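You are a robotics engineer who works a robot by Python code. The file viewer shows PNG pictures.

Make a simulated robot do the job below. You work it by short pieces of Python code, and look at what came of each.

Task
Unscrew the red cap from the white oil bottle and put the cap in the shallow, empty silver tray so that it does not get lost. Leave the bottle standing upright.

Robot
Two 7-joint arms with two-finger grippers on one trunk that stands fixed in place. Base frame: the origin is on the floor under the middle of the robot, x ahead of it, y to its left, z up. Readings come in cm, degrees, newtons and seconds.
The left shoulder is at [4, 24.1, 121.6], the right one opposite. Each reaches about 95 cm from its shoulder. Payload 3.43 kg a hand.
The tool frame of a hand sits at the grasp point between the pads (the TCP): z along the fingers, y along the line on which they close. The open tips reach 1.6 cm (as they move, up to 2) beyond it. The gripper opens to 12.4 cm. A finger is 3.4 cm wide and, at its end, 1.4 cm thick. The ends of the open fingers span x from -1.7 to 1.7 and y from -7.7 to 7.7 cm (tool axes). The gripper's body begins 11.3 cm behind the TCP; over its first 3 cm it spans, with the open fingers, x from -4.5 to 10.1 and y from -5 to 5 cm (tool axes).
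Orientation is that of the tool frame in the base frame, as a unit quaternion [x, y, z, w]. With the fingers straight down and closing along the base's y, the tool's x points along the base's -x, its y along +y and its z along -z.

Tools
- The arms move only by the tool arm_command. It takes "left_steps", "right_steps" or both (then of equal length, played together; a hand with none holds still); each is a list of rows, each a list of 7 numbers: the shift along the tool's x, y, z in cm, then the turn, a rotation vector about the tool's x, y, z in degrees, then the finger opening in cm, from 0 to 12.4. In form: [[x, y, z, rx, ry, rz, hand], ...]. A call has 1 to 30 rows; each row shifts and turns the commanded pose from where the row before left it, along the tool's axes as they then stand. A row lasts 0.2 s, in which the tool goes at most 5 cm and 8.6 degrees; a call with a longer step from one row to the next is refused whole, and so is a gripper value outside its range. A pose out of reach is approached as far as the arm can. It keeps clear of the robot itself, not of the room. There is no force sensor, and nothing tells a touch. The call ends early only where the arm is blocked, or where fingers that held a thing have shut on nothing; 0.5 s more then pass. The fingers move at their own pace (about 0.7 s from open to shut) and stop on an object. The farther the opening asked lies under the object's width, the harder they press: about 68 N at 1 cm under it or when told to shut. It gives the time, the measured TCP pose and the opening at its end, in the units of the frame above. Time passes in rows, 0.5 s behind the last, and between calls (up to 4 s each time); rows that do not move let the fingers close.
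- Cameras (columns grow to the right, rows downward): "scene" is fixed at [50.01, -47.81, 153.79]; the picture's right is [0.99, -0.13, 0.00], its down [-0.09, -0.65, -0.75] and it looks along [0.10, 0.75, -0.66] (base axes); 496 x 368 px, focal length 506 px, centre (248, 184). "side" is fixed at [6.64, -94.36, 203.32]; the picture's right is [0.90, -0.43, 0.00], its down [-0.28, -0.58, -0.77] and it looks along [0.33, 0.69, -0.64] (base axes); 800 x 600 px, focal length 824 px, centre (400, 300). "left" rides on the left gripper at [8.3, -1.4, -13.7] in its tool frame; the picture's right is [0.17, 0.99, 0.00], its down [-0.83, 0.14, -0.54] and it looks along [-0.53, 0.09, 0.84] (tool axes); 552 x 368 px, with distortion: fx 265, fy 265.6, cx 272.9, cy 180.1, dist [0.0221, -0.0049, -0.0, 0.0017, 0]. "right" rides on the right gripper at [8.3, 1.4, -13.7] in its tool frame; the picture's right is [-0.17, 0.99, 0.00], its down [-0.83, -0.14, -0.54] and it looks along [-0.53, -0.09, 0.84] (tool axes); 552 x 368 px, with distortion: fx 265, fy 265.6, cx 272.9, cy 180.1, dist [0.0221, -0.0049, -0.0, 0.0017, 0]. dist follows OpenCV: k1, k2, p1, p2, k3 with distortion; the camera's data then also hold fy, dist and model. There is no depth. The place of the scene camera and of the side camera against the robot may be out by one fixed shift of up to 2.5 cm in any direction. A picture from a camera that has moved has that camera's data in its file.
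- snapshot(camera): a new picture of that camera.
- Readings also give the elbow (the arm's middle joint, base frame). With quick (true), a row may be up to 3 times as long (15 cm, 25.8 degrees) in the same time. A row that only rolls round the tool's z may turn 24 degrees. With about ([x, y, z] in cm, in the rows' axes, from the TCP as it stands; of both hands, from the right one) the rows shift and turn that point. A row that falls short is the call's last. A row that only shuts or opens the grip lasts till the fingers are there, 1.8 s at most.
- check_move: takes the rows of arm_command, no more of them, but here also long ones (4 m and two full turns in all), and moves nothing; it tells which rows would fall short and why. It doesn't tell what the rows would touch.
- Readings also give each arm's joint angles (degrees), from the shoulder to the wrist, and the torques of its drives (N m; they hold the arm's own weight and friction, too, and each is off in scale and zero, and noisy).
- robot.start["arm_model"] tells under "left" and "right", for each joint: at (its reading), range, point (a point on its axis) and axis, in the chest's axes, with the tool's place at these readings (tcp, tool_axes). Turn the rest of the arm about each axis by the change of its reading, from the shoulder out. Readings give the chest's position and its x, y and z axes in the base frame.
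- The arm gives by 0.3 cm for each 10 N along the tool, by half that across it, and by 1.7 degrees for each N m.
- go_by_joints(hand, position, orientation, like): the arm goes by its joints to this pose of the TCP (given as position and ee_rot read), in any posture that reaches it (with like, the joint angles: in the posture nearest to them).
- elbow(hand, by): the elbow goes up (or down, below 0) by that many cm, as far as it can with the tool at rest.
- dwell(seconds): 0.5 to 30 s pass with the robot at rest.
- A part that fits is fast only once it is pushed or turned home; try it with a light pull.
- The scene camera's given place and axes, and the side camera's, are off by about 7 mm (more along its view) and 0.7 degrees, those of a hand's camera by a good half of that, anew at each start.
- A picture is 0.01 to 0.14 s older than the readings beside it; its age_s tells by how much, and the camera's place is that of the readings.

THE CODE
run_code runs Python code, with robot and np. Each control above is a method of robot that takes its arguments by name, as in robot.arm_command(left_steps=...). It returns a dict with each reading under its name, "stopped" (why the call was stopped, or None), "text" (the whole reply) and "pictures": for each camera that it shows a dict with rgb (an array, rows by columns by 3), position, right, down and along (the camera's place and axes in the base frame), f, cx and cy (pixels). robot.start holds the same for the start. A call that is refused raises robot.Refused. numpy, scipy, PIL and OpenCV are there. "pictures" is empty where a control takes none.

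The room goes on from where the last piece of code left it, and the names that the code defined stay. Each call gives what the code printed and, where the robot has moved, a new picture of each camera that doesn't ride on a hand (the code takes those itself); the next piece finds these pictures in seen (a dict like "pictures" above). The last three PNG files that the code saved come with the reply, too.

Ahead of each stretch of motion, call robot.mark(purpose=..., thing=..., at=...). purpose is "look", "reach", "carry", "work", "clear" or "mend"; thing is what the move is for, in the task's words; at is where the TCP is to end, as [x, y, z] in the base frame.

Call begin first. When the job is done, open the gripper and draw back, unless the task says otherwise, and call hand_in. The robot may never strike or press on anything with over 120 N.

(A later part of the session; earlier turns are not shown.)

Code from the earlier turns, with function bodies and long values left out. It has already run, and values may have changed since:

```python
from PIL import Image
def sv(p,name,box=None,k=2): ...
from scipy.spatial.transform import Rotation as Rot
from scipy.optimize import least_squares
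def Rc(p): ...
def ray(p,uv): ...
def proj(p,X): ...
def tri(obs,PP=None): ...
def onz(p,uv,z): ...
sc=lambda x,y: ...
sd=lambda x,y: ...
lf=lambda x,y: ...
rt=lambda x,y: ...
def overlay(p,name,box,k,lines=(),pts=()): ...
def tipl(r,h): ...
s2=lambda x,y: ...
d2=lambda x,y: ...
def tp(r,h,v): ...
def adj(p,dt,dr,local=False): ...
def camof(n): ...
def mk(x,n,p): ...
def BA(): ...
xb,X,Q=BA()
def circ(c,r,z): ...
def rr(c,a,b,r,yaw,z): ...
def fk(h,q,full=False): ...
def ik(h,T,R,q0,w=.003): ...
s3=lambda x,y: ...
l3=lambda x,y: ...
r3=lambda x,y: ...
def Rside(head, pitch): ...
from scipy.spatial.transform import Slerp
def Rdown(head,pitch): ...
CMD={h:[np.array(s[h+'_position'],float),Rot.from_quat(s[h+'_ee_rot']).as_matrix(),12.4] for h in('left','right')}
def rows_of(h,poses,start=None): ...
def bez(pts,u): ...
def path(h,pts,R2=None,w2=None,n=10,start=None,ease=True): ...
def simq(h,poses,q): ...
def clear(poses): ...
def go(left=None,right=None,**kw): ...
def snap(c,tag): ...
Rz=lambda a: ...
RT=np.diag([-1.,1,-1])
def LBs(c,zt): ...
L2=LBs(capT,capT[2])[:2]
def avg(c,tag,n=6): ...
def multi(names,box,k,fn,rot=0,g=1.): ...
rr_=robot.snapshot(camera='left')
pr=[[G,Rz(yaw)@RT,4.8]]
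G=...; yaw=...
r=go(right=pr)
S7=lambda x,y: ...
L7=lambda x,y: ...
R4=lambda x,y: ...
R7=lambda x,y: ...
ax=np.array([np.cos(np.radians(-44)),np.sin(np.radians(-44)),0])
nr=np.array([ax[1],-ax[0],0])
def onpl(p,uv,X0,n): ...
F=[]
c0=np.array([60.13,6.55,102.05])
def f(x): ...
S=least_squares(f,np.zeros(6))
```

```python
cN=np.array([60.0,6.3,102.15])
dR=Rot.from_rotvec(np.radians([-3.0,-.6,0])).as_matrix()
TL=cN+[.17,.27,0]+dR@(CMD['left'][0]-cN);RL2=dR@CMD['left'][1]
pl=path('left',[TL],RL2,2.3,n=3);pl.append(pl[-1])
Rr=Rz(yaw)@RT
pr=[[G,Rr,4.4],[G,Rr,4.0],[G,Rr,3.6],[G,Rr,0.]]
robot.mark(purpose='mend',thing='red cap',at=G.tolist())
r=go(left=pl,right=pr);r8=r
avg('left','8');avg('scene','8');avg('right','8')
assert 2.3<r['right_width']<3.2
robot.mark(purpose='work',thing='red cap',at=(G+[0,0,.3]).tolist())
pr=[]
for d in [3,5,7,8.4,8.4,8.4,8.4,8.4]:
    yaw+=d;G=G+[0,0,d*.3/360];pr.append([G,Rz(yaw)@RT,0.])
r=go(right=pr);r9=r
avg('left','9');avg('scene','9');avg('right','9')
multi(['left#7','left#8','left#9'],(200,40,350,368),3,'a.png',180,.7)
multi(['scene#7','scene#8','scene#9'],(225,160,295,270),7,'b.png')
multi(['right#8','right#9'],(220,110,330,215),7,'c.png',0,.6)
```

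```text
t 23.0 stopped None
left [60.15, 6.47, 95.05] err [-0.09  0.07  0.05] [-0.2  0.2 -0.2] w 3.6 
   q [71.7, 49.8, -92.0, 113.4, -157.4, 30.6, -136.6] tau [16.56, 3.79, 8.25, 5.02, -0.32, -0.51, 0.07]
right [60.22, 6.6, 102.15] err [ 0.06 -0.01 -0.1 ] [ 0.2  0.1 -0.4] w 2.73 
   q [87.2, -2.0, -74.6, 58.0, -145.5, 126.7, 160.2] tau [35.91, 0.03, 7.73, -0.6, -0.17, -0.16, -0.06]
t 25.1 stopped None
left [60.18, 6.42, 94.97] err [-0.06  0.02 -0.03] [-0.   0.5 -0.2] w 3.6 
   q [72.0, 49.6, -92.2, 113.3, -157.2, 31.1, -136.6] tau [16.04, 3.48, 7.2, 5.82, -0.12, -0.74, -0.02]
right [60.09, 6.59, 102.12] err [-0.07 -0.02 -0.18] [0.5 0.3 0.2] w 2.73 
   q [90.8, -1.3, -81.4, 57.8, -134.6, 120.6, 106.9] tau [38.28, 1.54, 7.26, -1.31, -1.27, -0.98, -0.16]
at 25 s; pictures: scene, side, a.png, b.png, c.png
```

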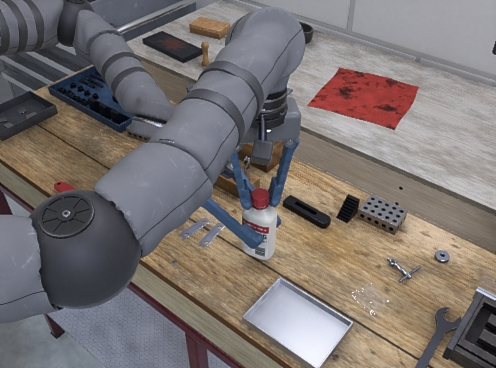

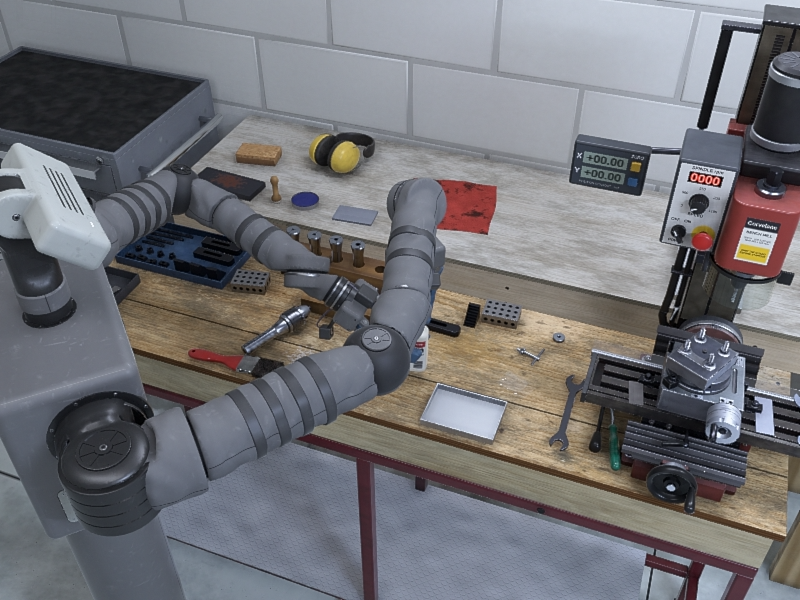

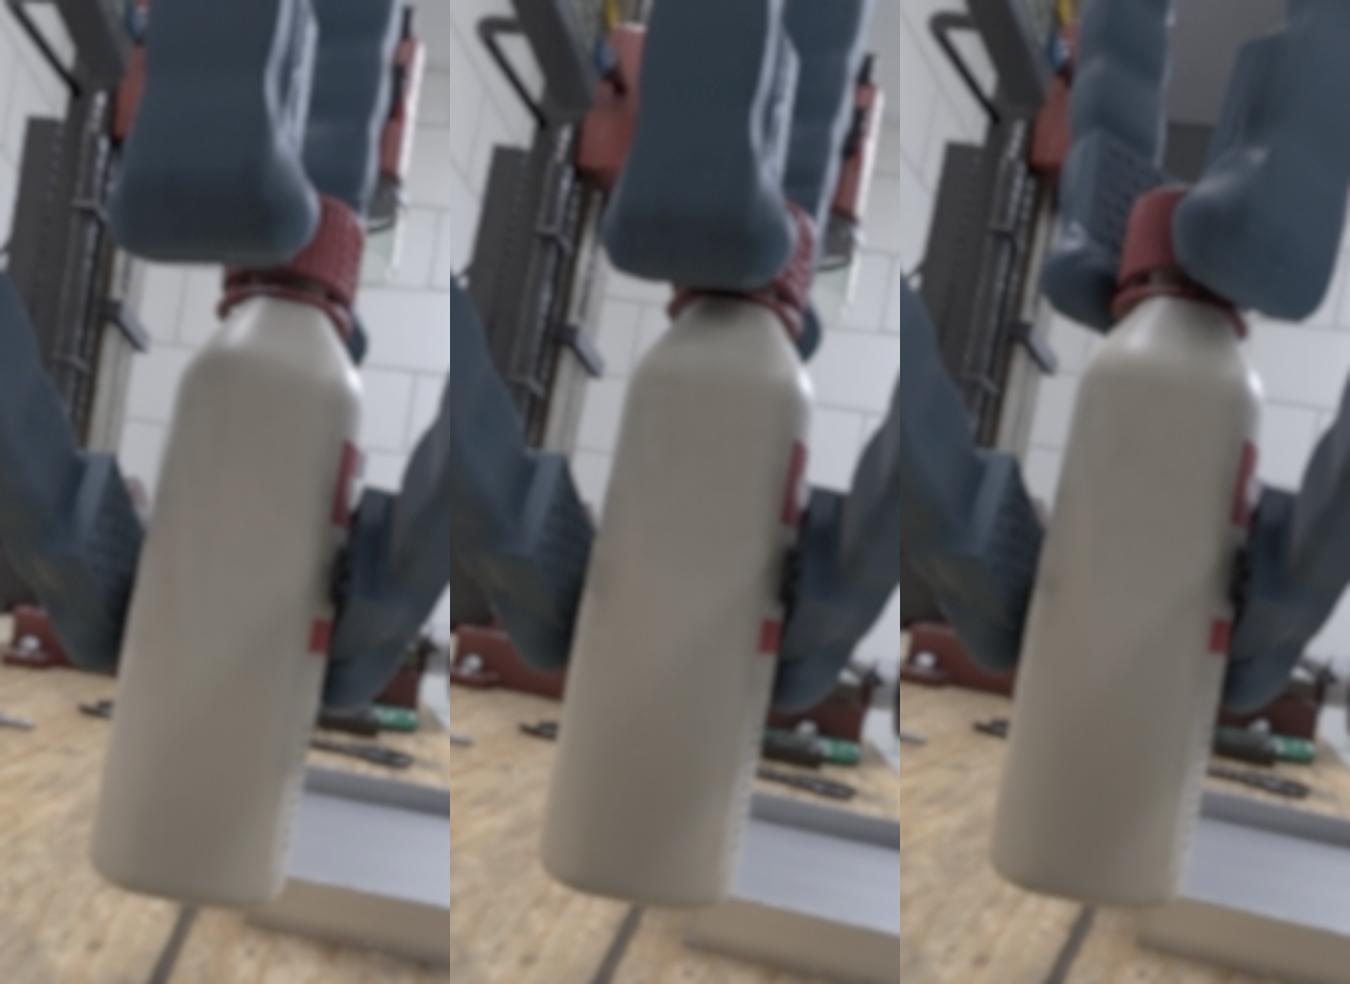

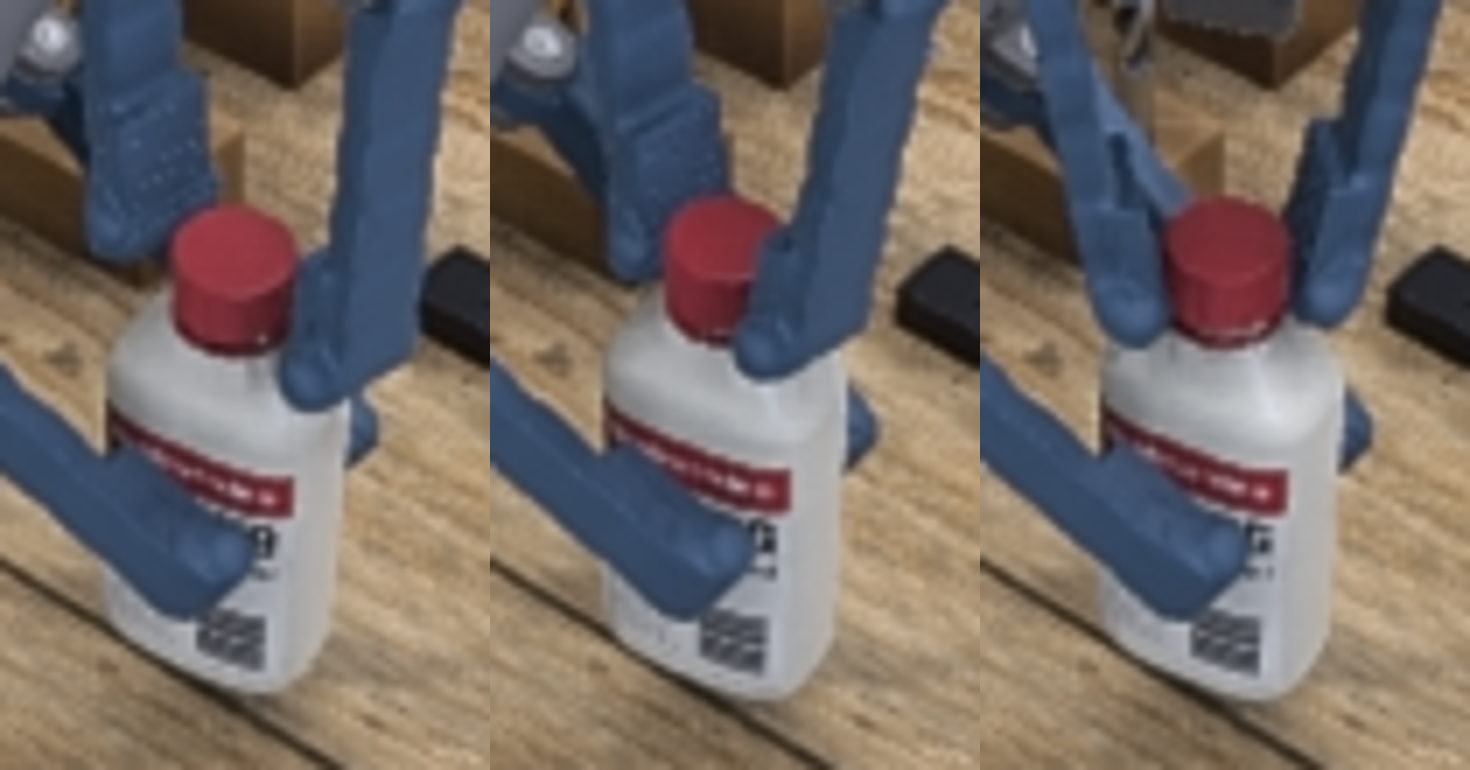

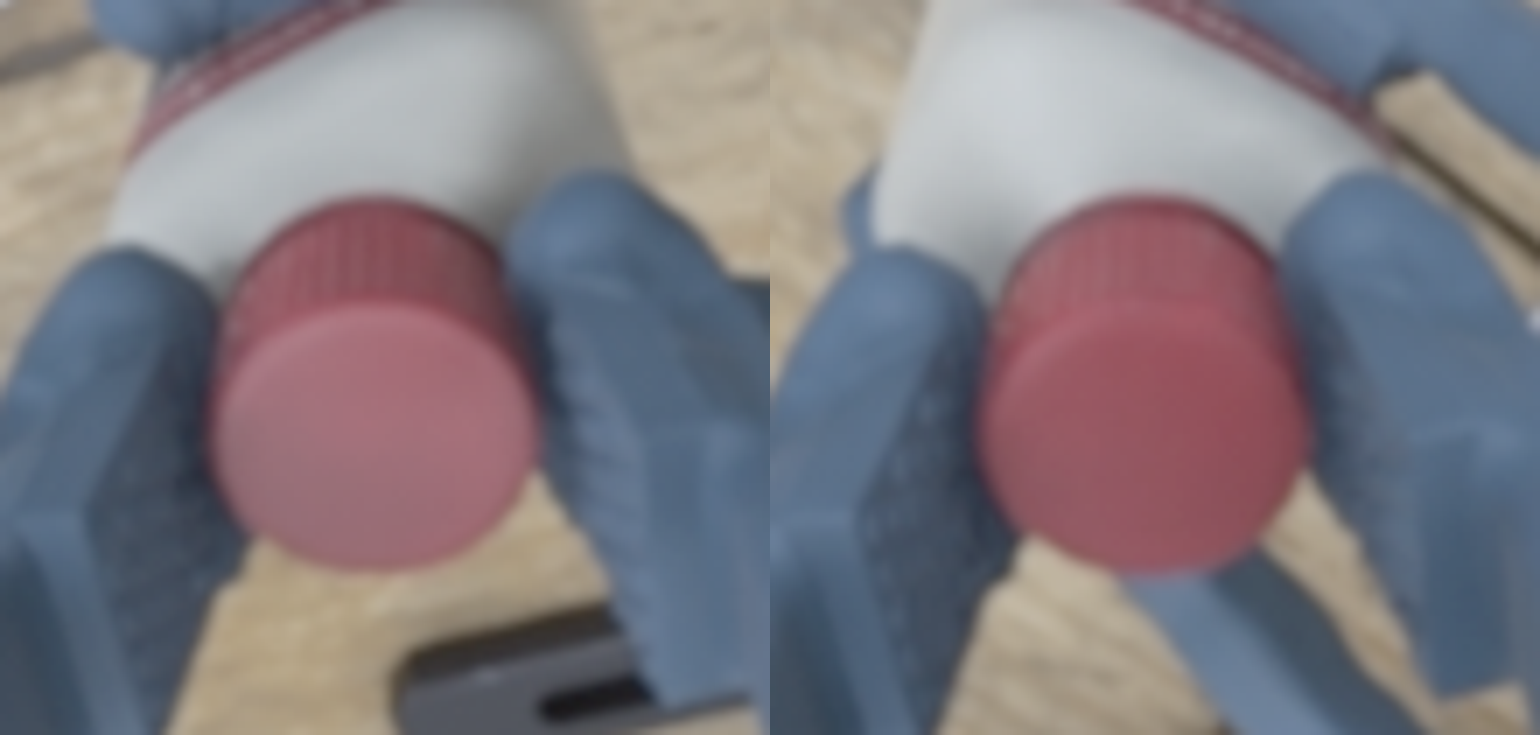

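```python
xh=lambda a:(Rz(a)@RT)[:,0]
yaw8=yaw-57;e=.15;pr=[]
for i,d in enumerate([6]+[8.5]*28+[6]):
    yaw+=d;G=G+[0,0,d*.33/360];k=min(1,(i+1)/5)
    pr.append([G+k*e*(xh(yaw8)-xh(yaw)),Rz(yaw)@RT,0.])
robot.mark(purpose='work',thing='red cap',at=pr[-1][0].tolist())
r=go(right=pr);r10=r
avg('left','10');avg('scene','10');avg('right','10')
multi(['left#8','left#9','left#10'],(200,40,350,368),3,'a.png',180,.7)
multi(['scene#8','scene#9','scene#10'],(225,160,295,270),7,'b.png')
multi(['right#8','right#10'],(220,110,330,215),7,'c.png',0,.6)
```

```text
t 31.6 stopped None
left [60.0, 6.36, 94.92] err [-0.24 -0.04 -0.08] [-0.1  0.2  0. ] w 3.6 
   q [71.6, 49.8, -91.9, 113.5, -157.7, 30.9, -136.4] tau [16.78, 3.2, 8.45, 5.18, -0.25, -0.92, 0.07]
right [60.22, 6.35, 102.56] err [ 0.04 -0.13  0.03] [ 0.1 -0.  -0.1] w 2.73 
   q [102.5, -1.6, -103.3, 58.2, -104.3, 103.0, -135.2] tau [36.86, 1.03, 6.97, -2.78, 0.09, -0.24, -0.07]
at 32 s; pictures: scene, side, a.png, b.png, c.png
```

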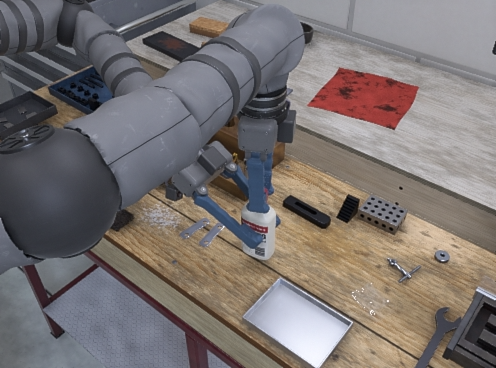

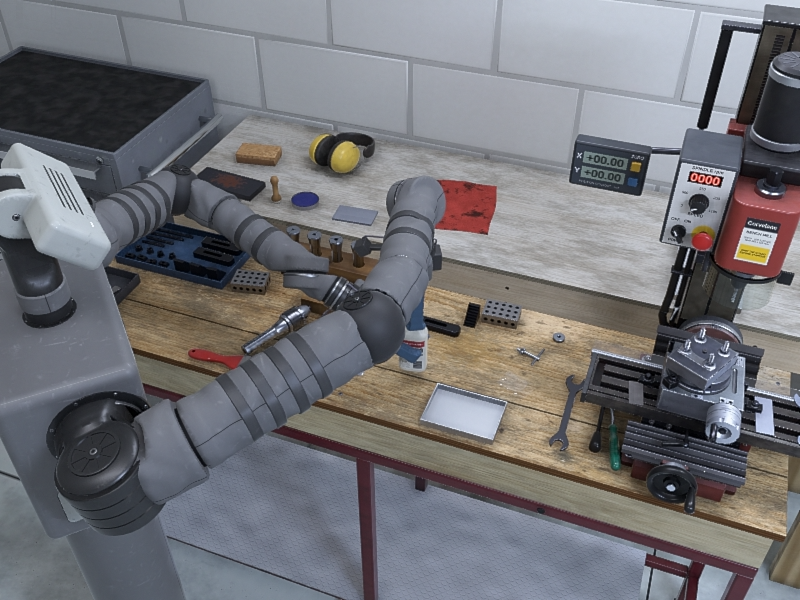

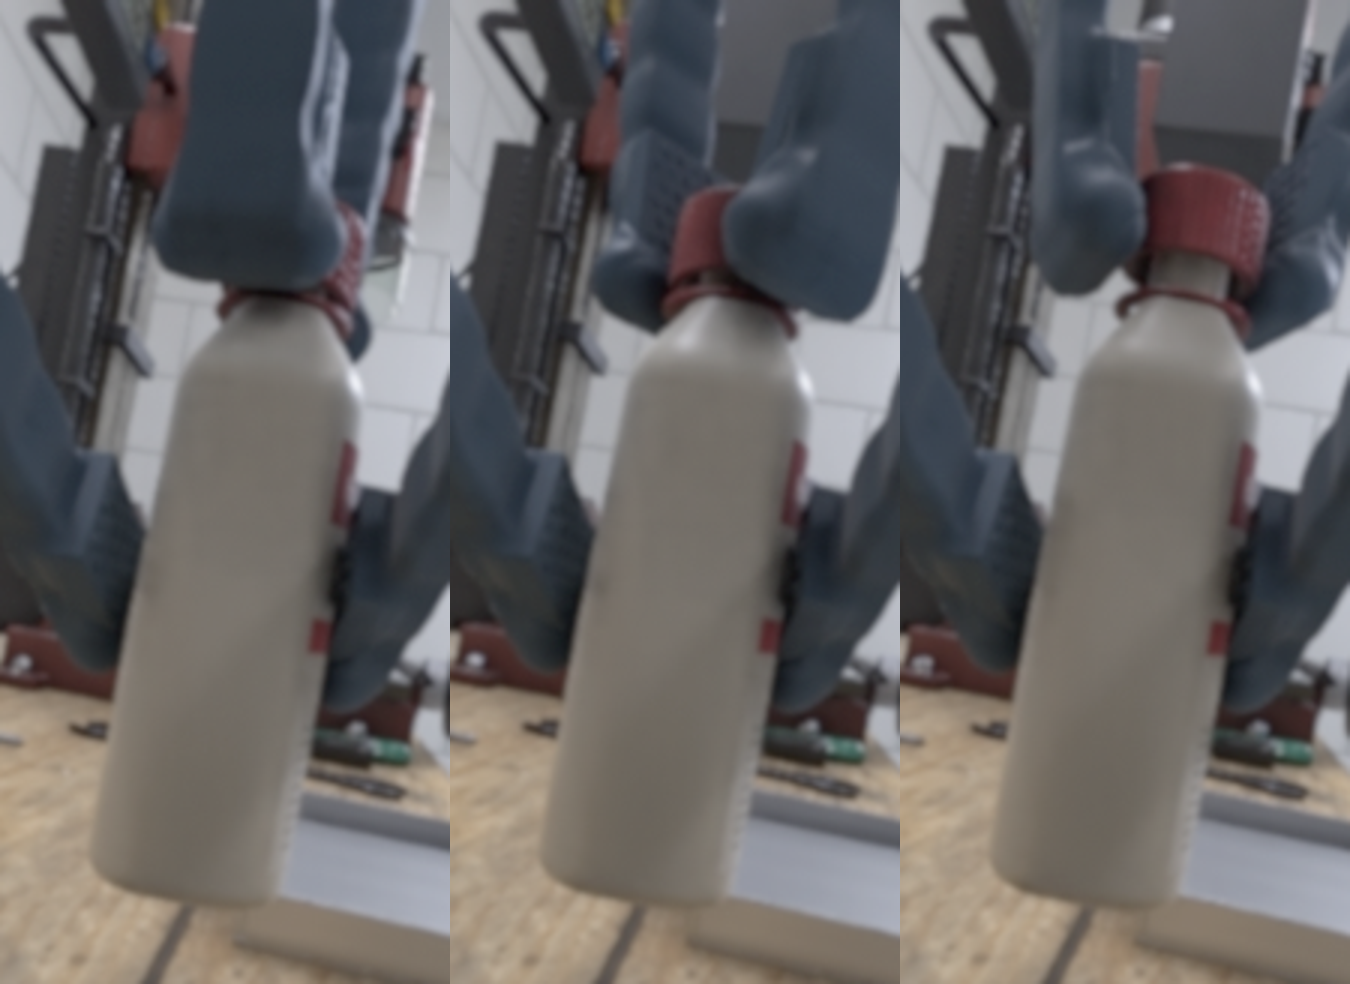

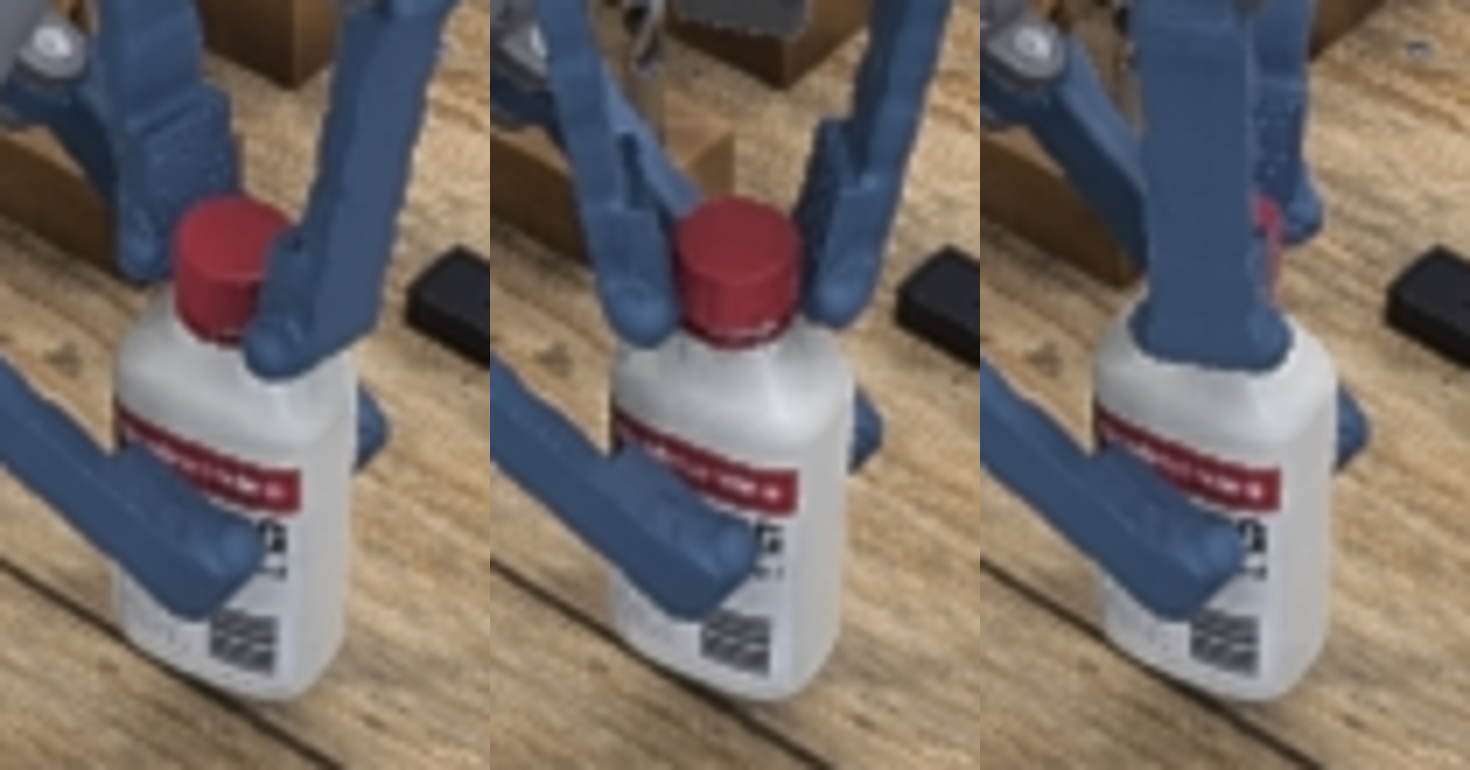

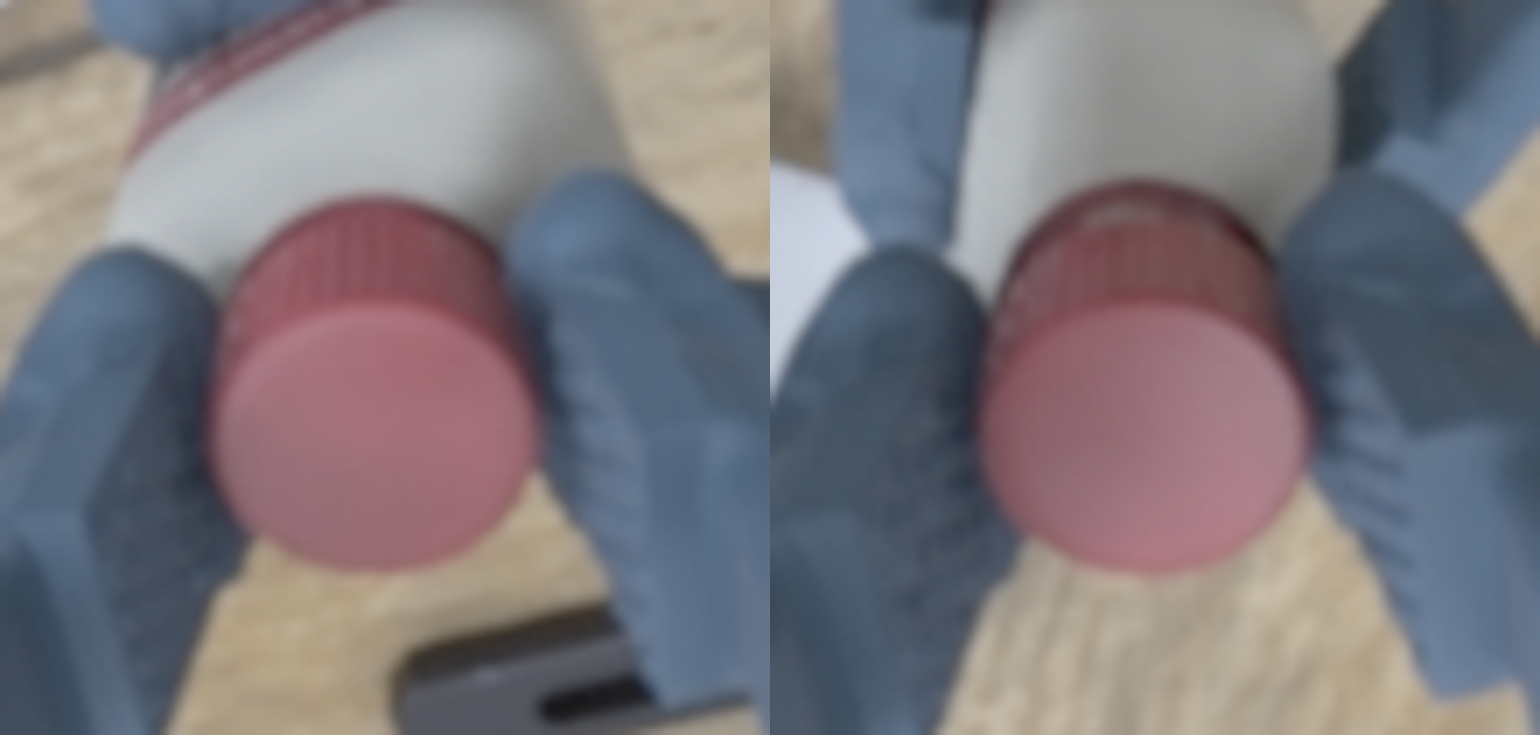

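```python
pr=[]
for d,dz in[(6,.02),(8.4,.03),(7,.1),(3.6,.3)]:
    yaw+=d;G=G+[0,0,dz];pr.append([G+e*(xh(yaw8)-xh(yaw)),Rz(yaw)@RT,0.])
robot.mark(purpose='work',thing='red cap',at=pr[-1][0].tolist())
r=go(right=pr);r11=r
avg('left','11');avg('scene','11');avg('right','11')
multi(['left#10','left#11'],(205,225,310,335),7,'a.png',180,.6)
multi(['right#10','right#11'],(220,110,330,215),7,'c.png',0,.6)
```

```text
t 32.8 stopped None
left [60.0, 6.35, 94.91] err [-0.24 -0.05 -0.09] [-0.1  0.3 -0.2] w 3.6 
   q [71.6, 49.8, -91.9, 113.5, -157.8, 31.1, -136.5] tau [17.45, 2.79, 8.19, 4.69, -0.23, -0.55, 0.06]
right [60.23, 6.5, 102.96] err [ 0.05 -0.04 -0.02] [ 0.  -0.1 -0.2] w 2.73 
   q [102.9, -1.7, -103.1, 58.1, -104.4, 103.5, -160.1] tau [36.54, 1.48, 6.74, -2.72, -0.01, -0.04, -0.14]
at 33 s; pictures: scene, side, a.png, c.png
```

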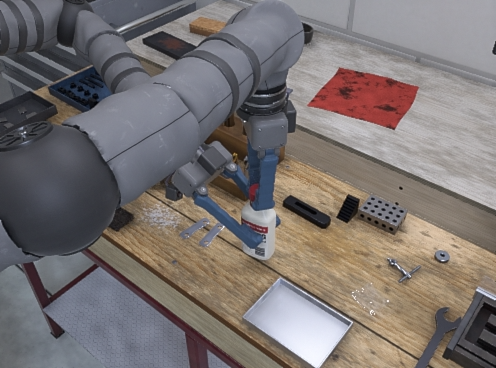

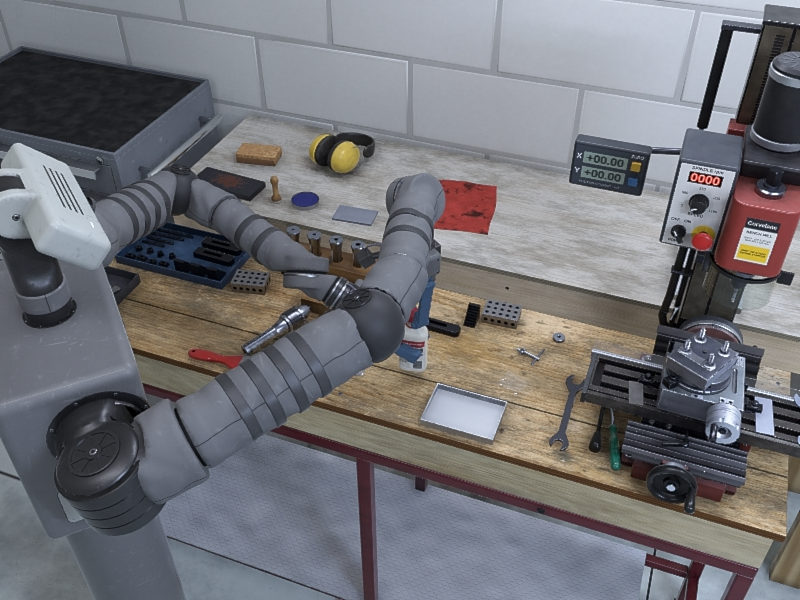

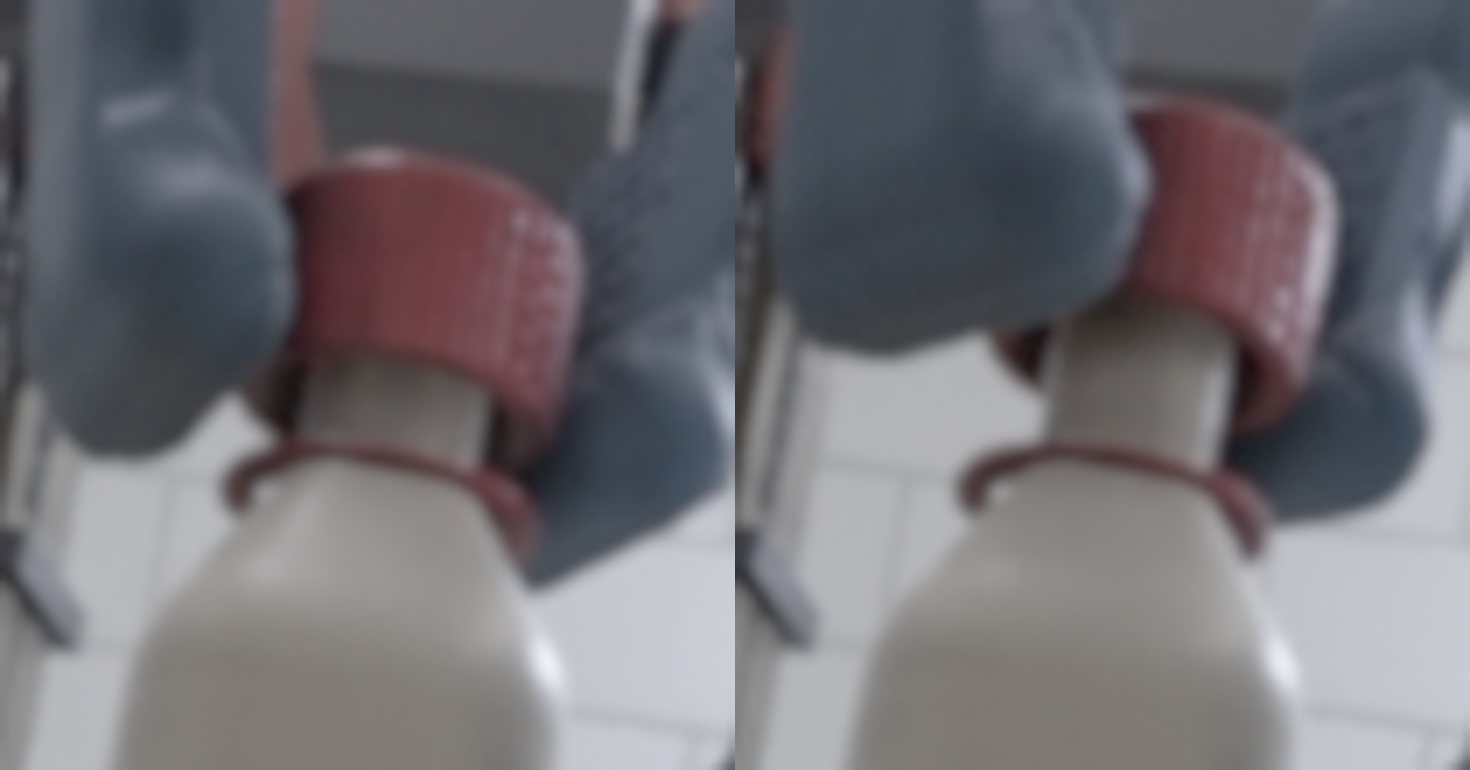

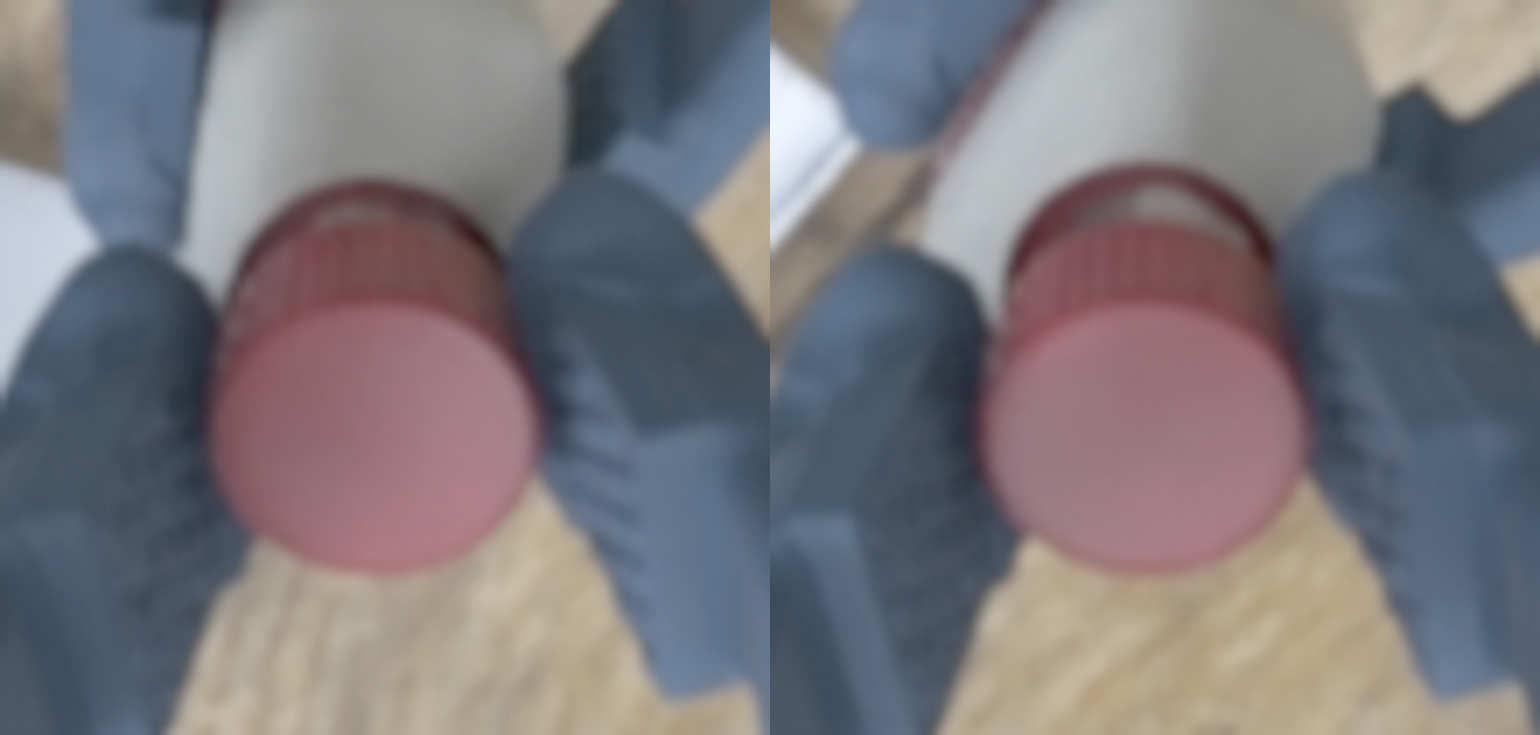

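```python
TC=np.mean([X[k] for k in'ABCD'],0);print(TC)
T0=CMD['right'][0];Rr=CMD['right'][1]
up=[[T0+[0,0,dz],Rr,0.] for dz in(.5,1.4,2.5)]
goal=np.array([TC[0],TC[1],89.2]);R2=Rz(-5)@RT
sl=Slerp([0,1],Rot.from_matrix([Rr,R2]));n=13
ctrl=[up[-1][0],up[-1][0]+[.3,-1,3],[goal[0],goal[1],108],[goal[0],goal[1],98],goal]
pr=up+[[bez(ctrl,u),sl(u).as_matrix(),0.] for u in[min(1,(lambda t:t+t*t-t**3)(i/n)) for i in range(1,n+1)]]
rw=np.array(rows_of('right',pr));print(np.linalg.norm(rw[:,:3],axis=1).round(1));print(np.array([p[0] for p in pr]).round(1))
ck=robot.check_move(right_steps=rw.tolist())['text'];print(ck)
assert 'every row' in ck
robot.mark(purpose='carry',thing='red cap',at=[goal[0],goal[1],87.9])
r=go(right=pr);r12=r
avg('left','12');avg('scene','12');avg('right','12');avg('side','12')
tr=[[X[k] for k in'ABCDA'],[[X[k][0],X[k][1],85.8] for k in'ABCDA']]
t=np.array(r['right_position']);LL=tr+[circ(t,1.43,t[2]),circ(t,1.43,t[2]-1.75)]
overlay(Q['left#12'],'a.png',(100,0,330,200),5,LL)
overlay(Q['right#12'],'b.png',(0,0,552,368),2,LL)
```

```text
[64.38408225 -6.73968169 87.29582049]
[0.5 0.9 1.1 1.1 1.7 2.2 2.5 2.7 2.8 2.8 2.8 2.7 2.3 1.8 1.1 0.4]
[[ 60.2   6.5 103.5]
 [ 60.2   6.5 104.4]
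 [ 60.2   6.5 105.5]
 [ 60.4   5.8 106.3]
 [ 60.9   4.3 106.8]
 [ 61.6   2.2 106.8]
 [ 62.3  -0.2 106.1]
 [ 63.   -2.4 104.7]
 [ 63.6  -4.2 102.7]
 [ 64.   -5.4 100.2]
 [ 64.2  -6.2  97.5]
 [ 64.3  -6.6  94.9]
 [ 64.4  -6.7  92.5]
 [ 64.4  -6.7  90.7]
 [ 64.4  -6.7  89.6]
 [ 64.4  -6.7  89.2]]
every row is in reach
t 36.5 stopped None
left [60.01, 6.36, 94.91] err [-0.23 -0.04 -0.09] [-0.1  0.3 -0.2] w 3.6 
   q [71.6, 49.8, -91.9, 113.5, -157.8, 31.0, -136.5] tau [17.03, 3.56, 8.31, 4.85, -0.22, -0.7, 0.06]
right [64.34, -6.71, 89.34] err [-0.04  0.03  0.14] [-0.2  0.2  0.1] w 2.73 
   q [91.4, 11.9, -107.5, 61.6, -107.1, 90.4, -153.7] tau [37.41, -0.6, 7.41, -3.31, -0.28, -0.26, -0.06]
at 36 s; pictures: scene, side, a.png, b.png
```

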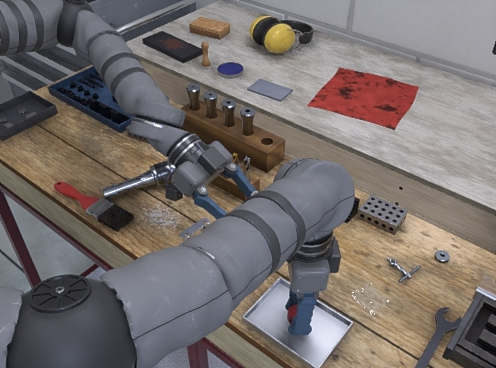

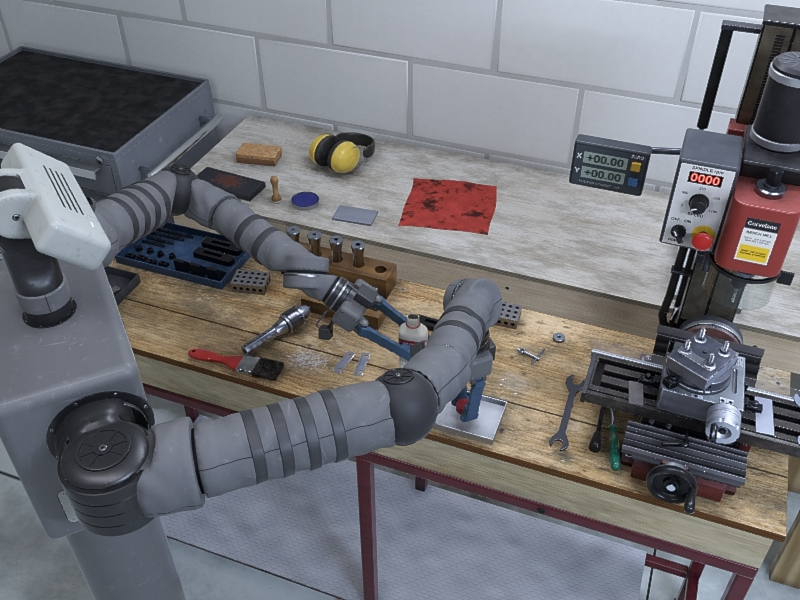

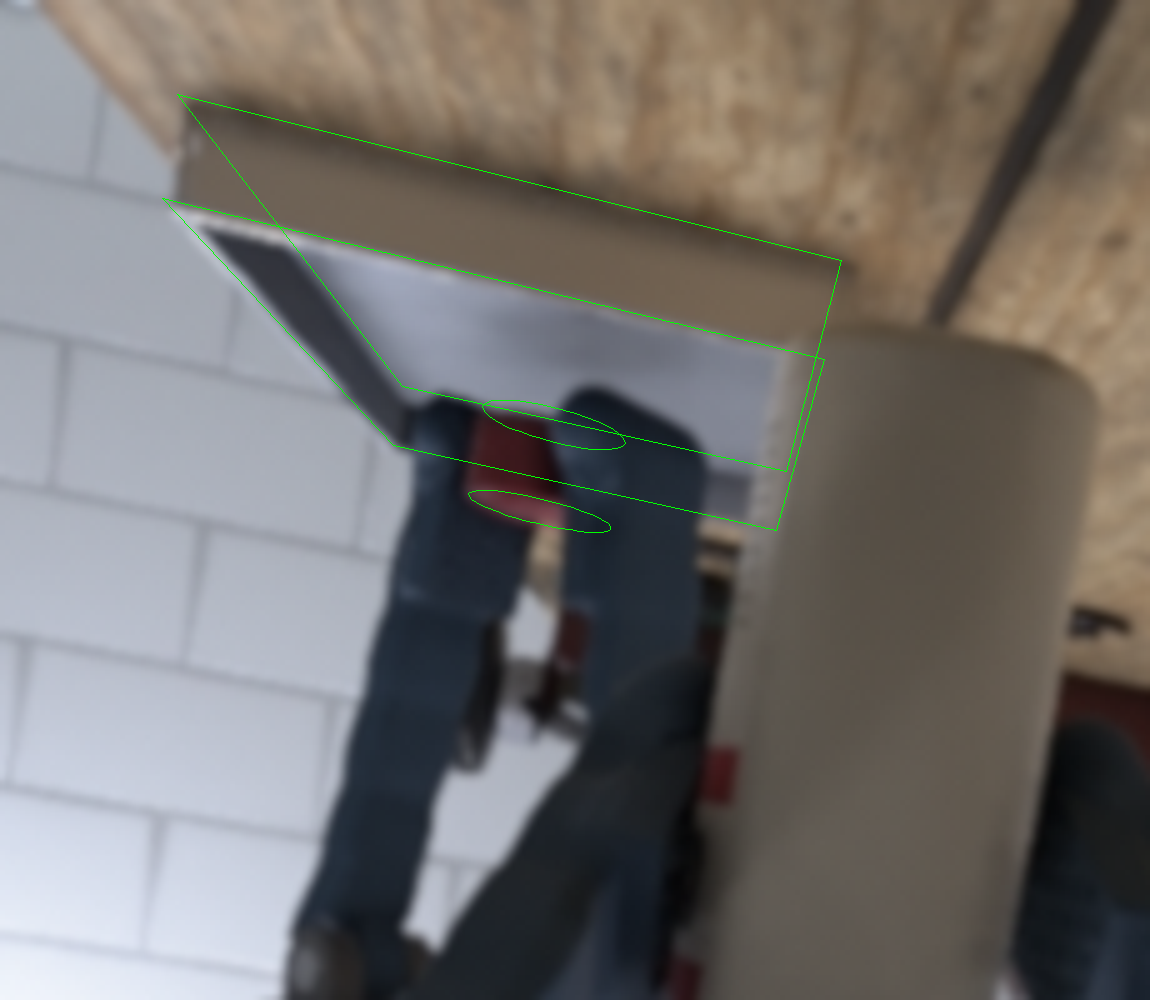

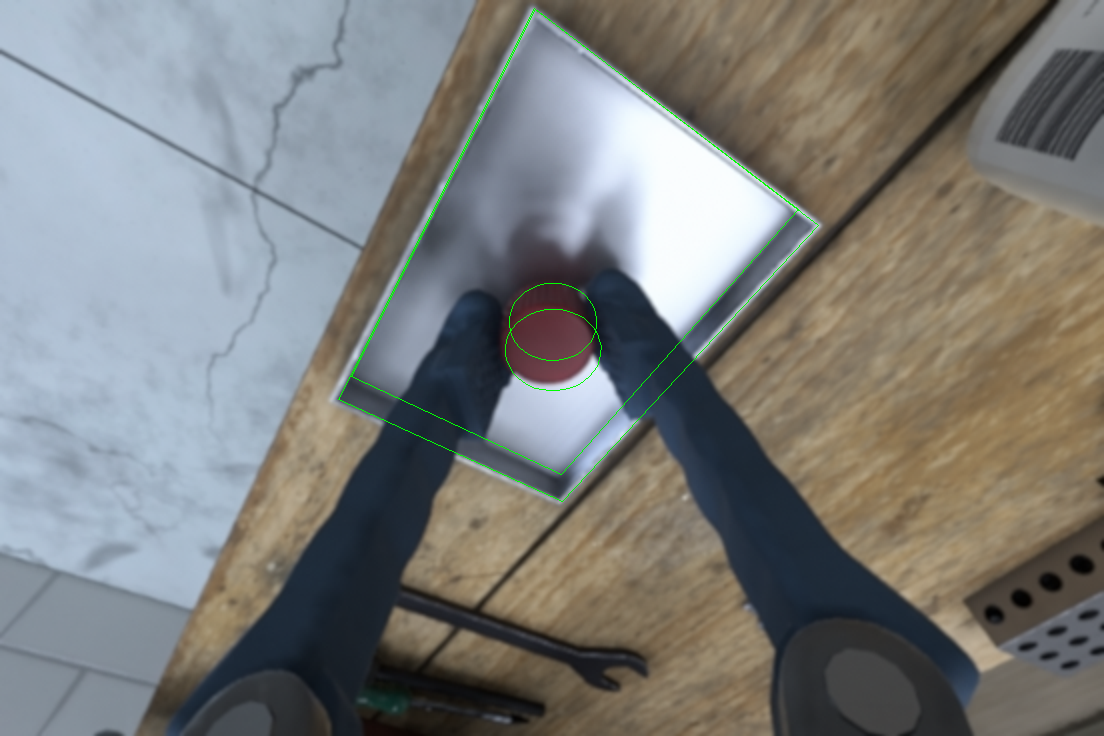

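```python
goal=np.array([TC[0],TC[1],87.8])
pr=path('right',[goal],n=4)
r=go(right=pr)
avg('left','13')
robot.mark(purpose='clear',thing='red cap',at=[50,-16,106])
pr=[[goal,R2,4.8]]
pr+=path('right',[goal+[0,0,10],goal+[-2,-2,17],[50,-16,106]],w2=8,n=11,start=pr[-1])
for p in pr[:4]:p[2]=4.8
r=go(right=pr)
avg('left','14');avg('scene','14');avg('right','14');avg('side','14')
multi(['left#13','left#14'],(120,10,290,150),4,'a.png',180,.7)
overlay(Q['right#14'],'b.png',(0,0,552,368),2)
overlay(Q['left#14'],'c.png',(0,0,552,368),2)
```

```text
t 37.5 stopped None
left [59.99, 6.36, 94.93] err [-0.25 -0.04 -0.07] [-0.1  0.3 -0.2] w 3.6 
   q [71.6, 49.8, -91.9, 113.5, -157.8, 31.0, -136.5] tau [17.01, 3.44, 8.28, 4.94, -0.28, -0.61, 0.08]
right [64.31, -6.83, 88.19] err [-0.07 -0.09  0.39] [-0.1  0.1  0.1] w 2.73 
   q [90.3, 11.7, -107.6, 61.0, -107.3, 89.4, -153.5] tau [33.45, -0.48, 6.78, -2.33, -0.3, -0.4, 0.0]
t 41.5 stopped None
left [60.01, 6.36, 94.91] err [-0.23 -0.04 -0.09] [-0.1  0.3 -0.2] w 3.6 
   q [71.6, 49.8, -91.9, 113.5, -157.8, 31.1, -136.5] tau [17.07, 2.94, 8.23, 5.06, -0.25, -0.68, 0.1]
right [49.93, -15.99, 106.05] err [-0.07  0.01  0.05] [-0.1  0.  -0.4] w 8.04 
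   q [111.8, 38.5, -103.9, 105.2, -106.1, 103.6, -143.1] tau [28.95, -1.18, 8.97, -3.39, -0.02, -0.05, -0.1]
at 42 s; pictures: scene, side, a.png, b.png, c.png
```

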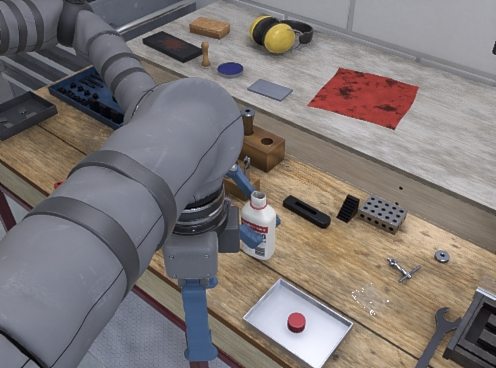

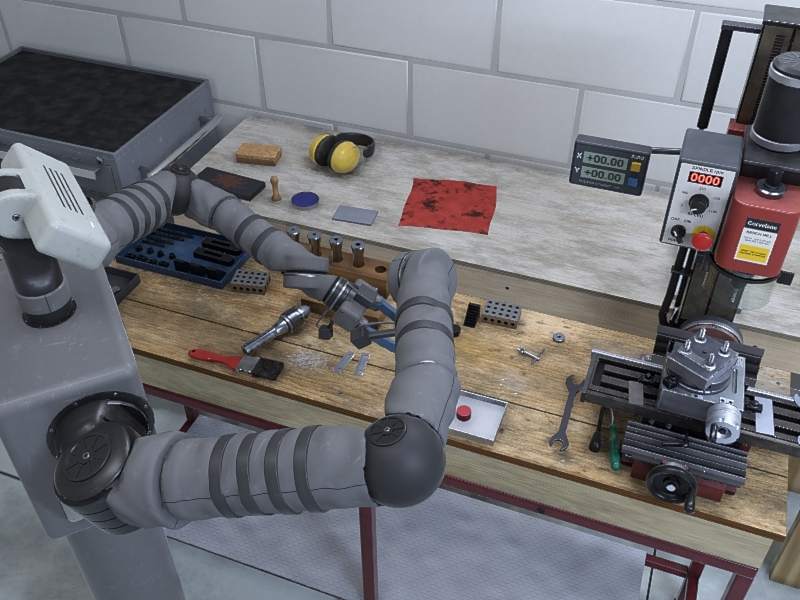

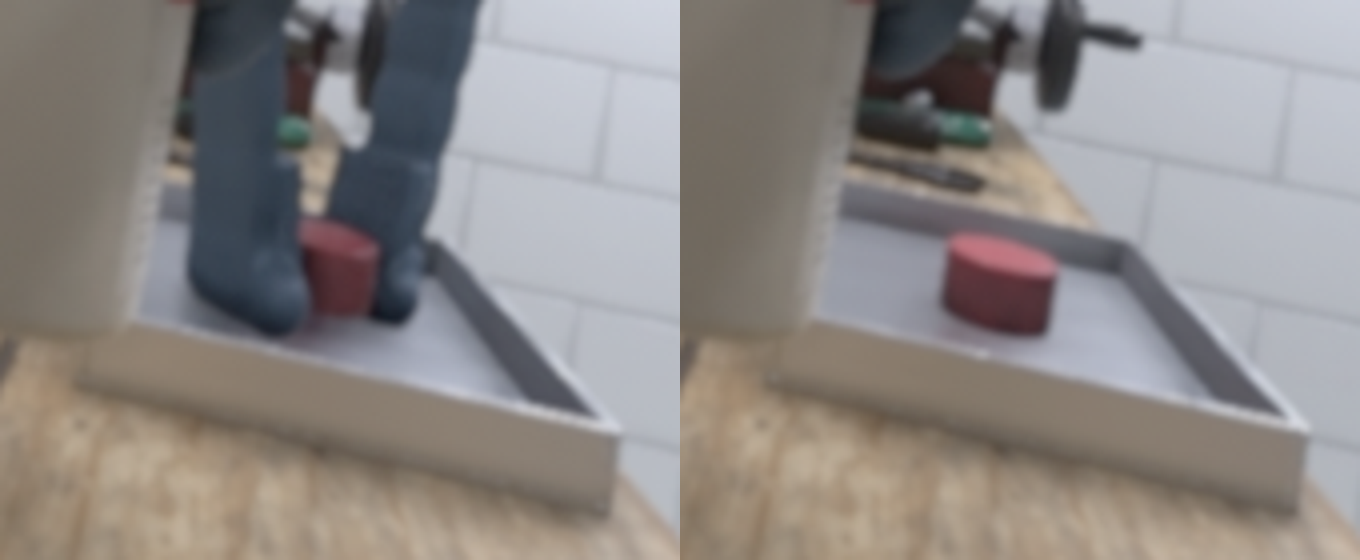

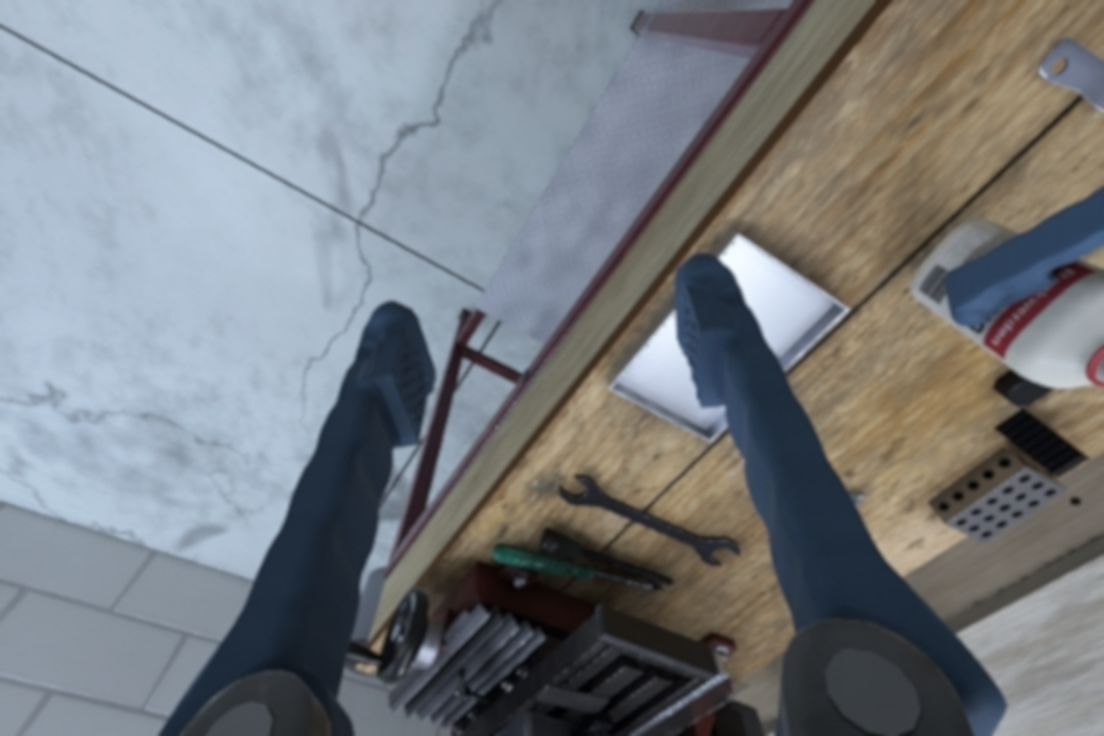

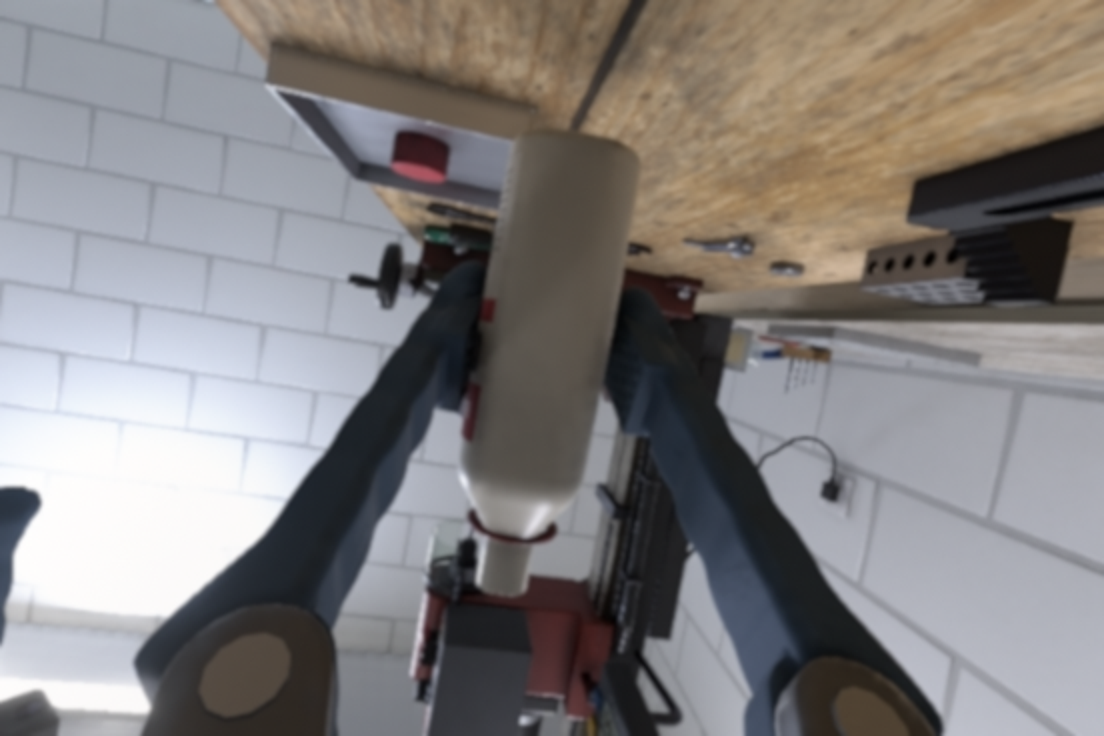

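```python
cB=np.array([60.08,6.5,102.1])
LV=[circ(cB,1.4,100.0),circ(cB,.8,101.9)]+[rr(cB,2.75,1.8,1.4,-35,z) for z in(89.4,96.9)]
overlay(Q['left#14'],'a.png',(200,40,350,330),3,LV)
overlay(Q['scene#14'],'b.png',(225,180,295,270),9,LV)
overlay(Q['right#14'],'c.png',(430,80,552,220),6,LV)
BE=np.array([74.3,5.5,91.42]);RL2=CMD['left'][1]
pl=path('left',[[68,4.5,95.6],[BE[0],BE[1],96],[BE[0],BE[1],93],BE],n=16)
print([(float(a),float(b)) for a,b in clear(pl)])
back=BE-7*RL2[:,2]+[0,0,1.5]
pb=path('left',[back,back+[-5,2,5],[52,16,109]],Rdown(-35,45),8,n=12,start=[BE,RL2,7])
print([(float(a),float(b)) for a,b in clear(pb)])
print(robot.check_move(left_steps=rows_of('left',pl+pb))['text'])
```

```text
[(8.7, 5.3), (8.6, 5.4), (8.1, 5.5), (7.6, 5.6), (7.2, 5.6), (6.6, 5.6), (5.7, 5.4), (5.1, 5.1), (4.6, 4.6), (4.2, 4.0), (3.9, 3.4), (3.6, 2.8), (3.5, 2.4), (3.2, 2.0), (3.1, 1.8), (3.0, 1.7)]
[(3.1, 2.1), (3.1, 3.2), (3.6, 4.8), (4.3, 6.8), (5.6, 9.3), (8.2, 11.9), (11.3, 14.7), (14.0, 17.4), (16.4, 20.0), (18.8, 22.2), (20.7, 23.7), (21.4, 24.2)]
every row is in reach
at 42 s; pictures: scene, side, a.png, b.png, c.png
```

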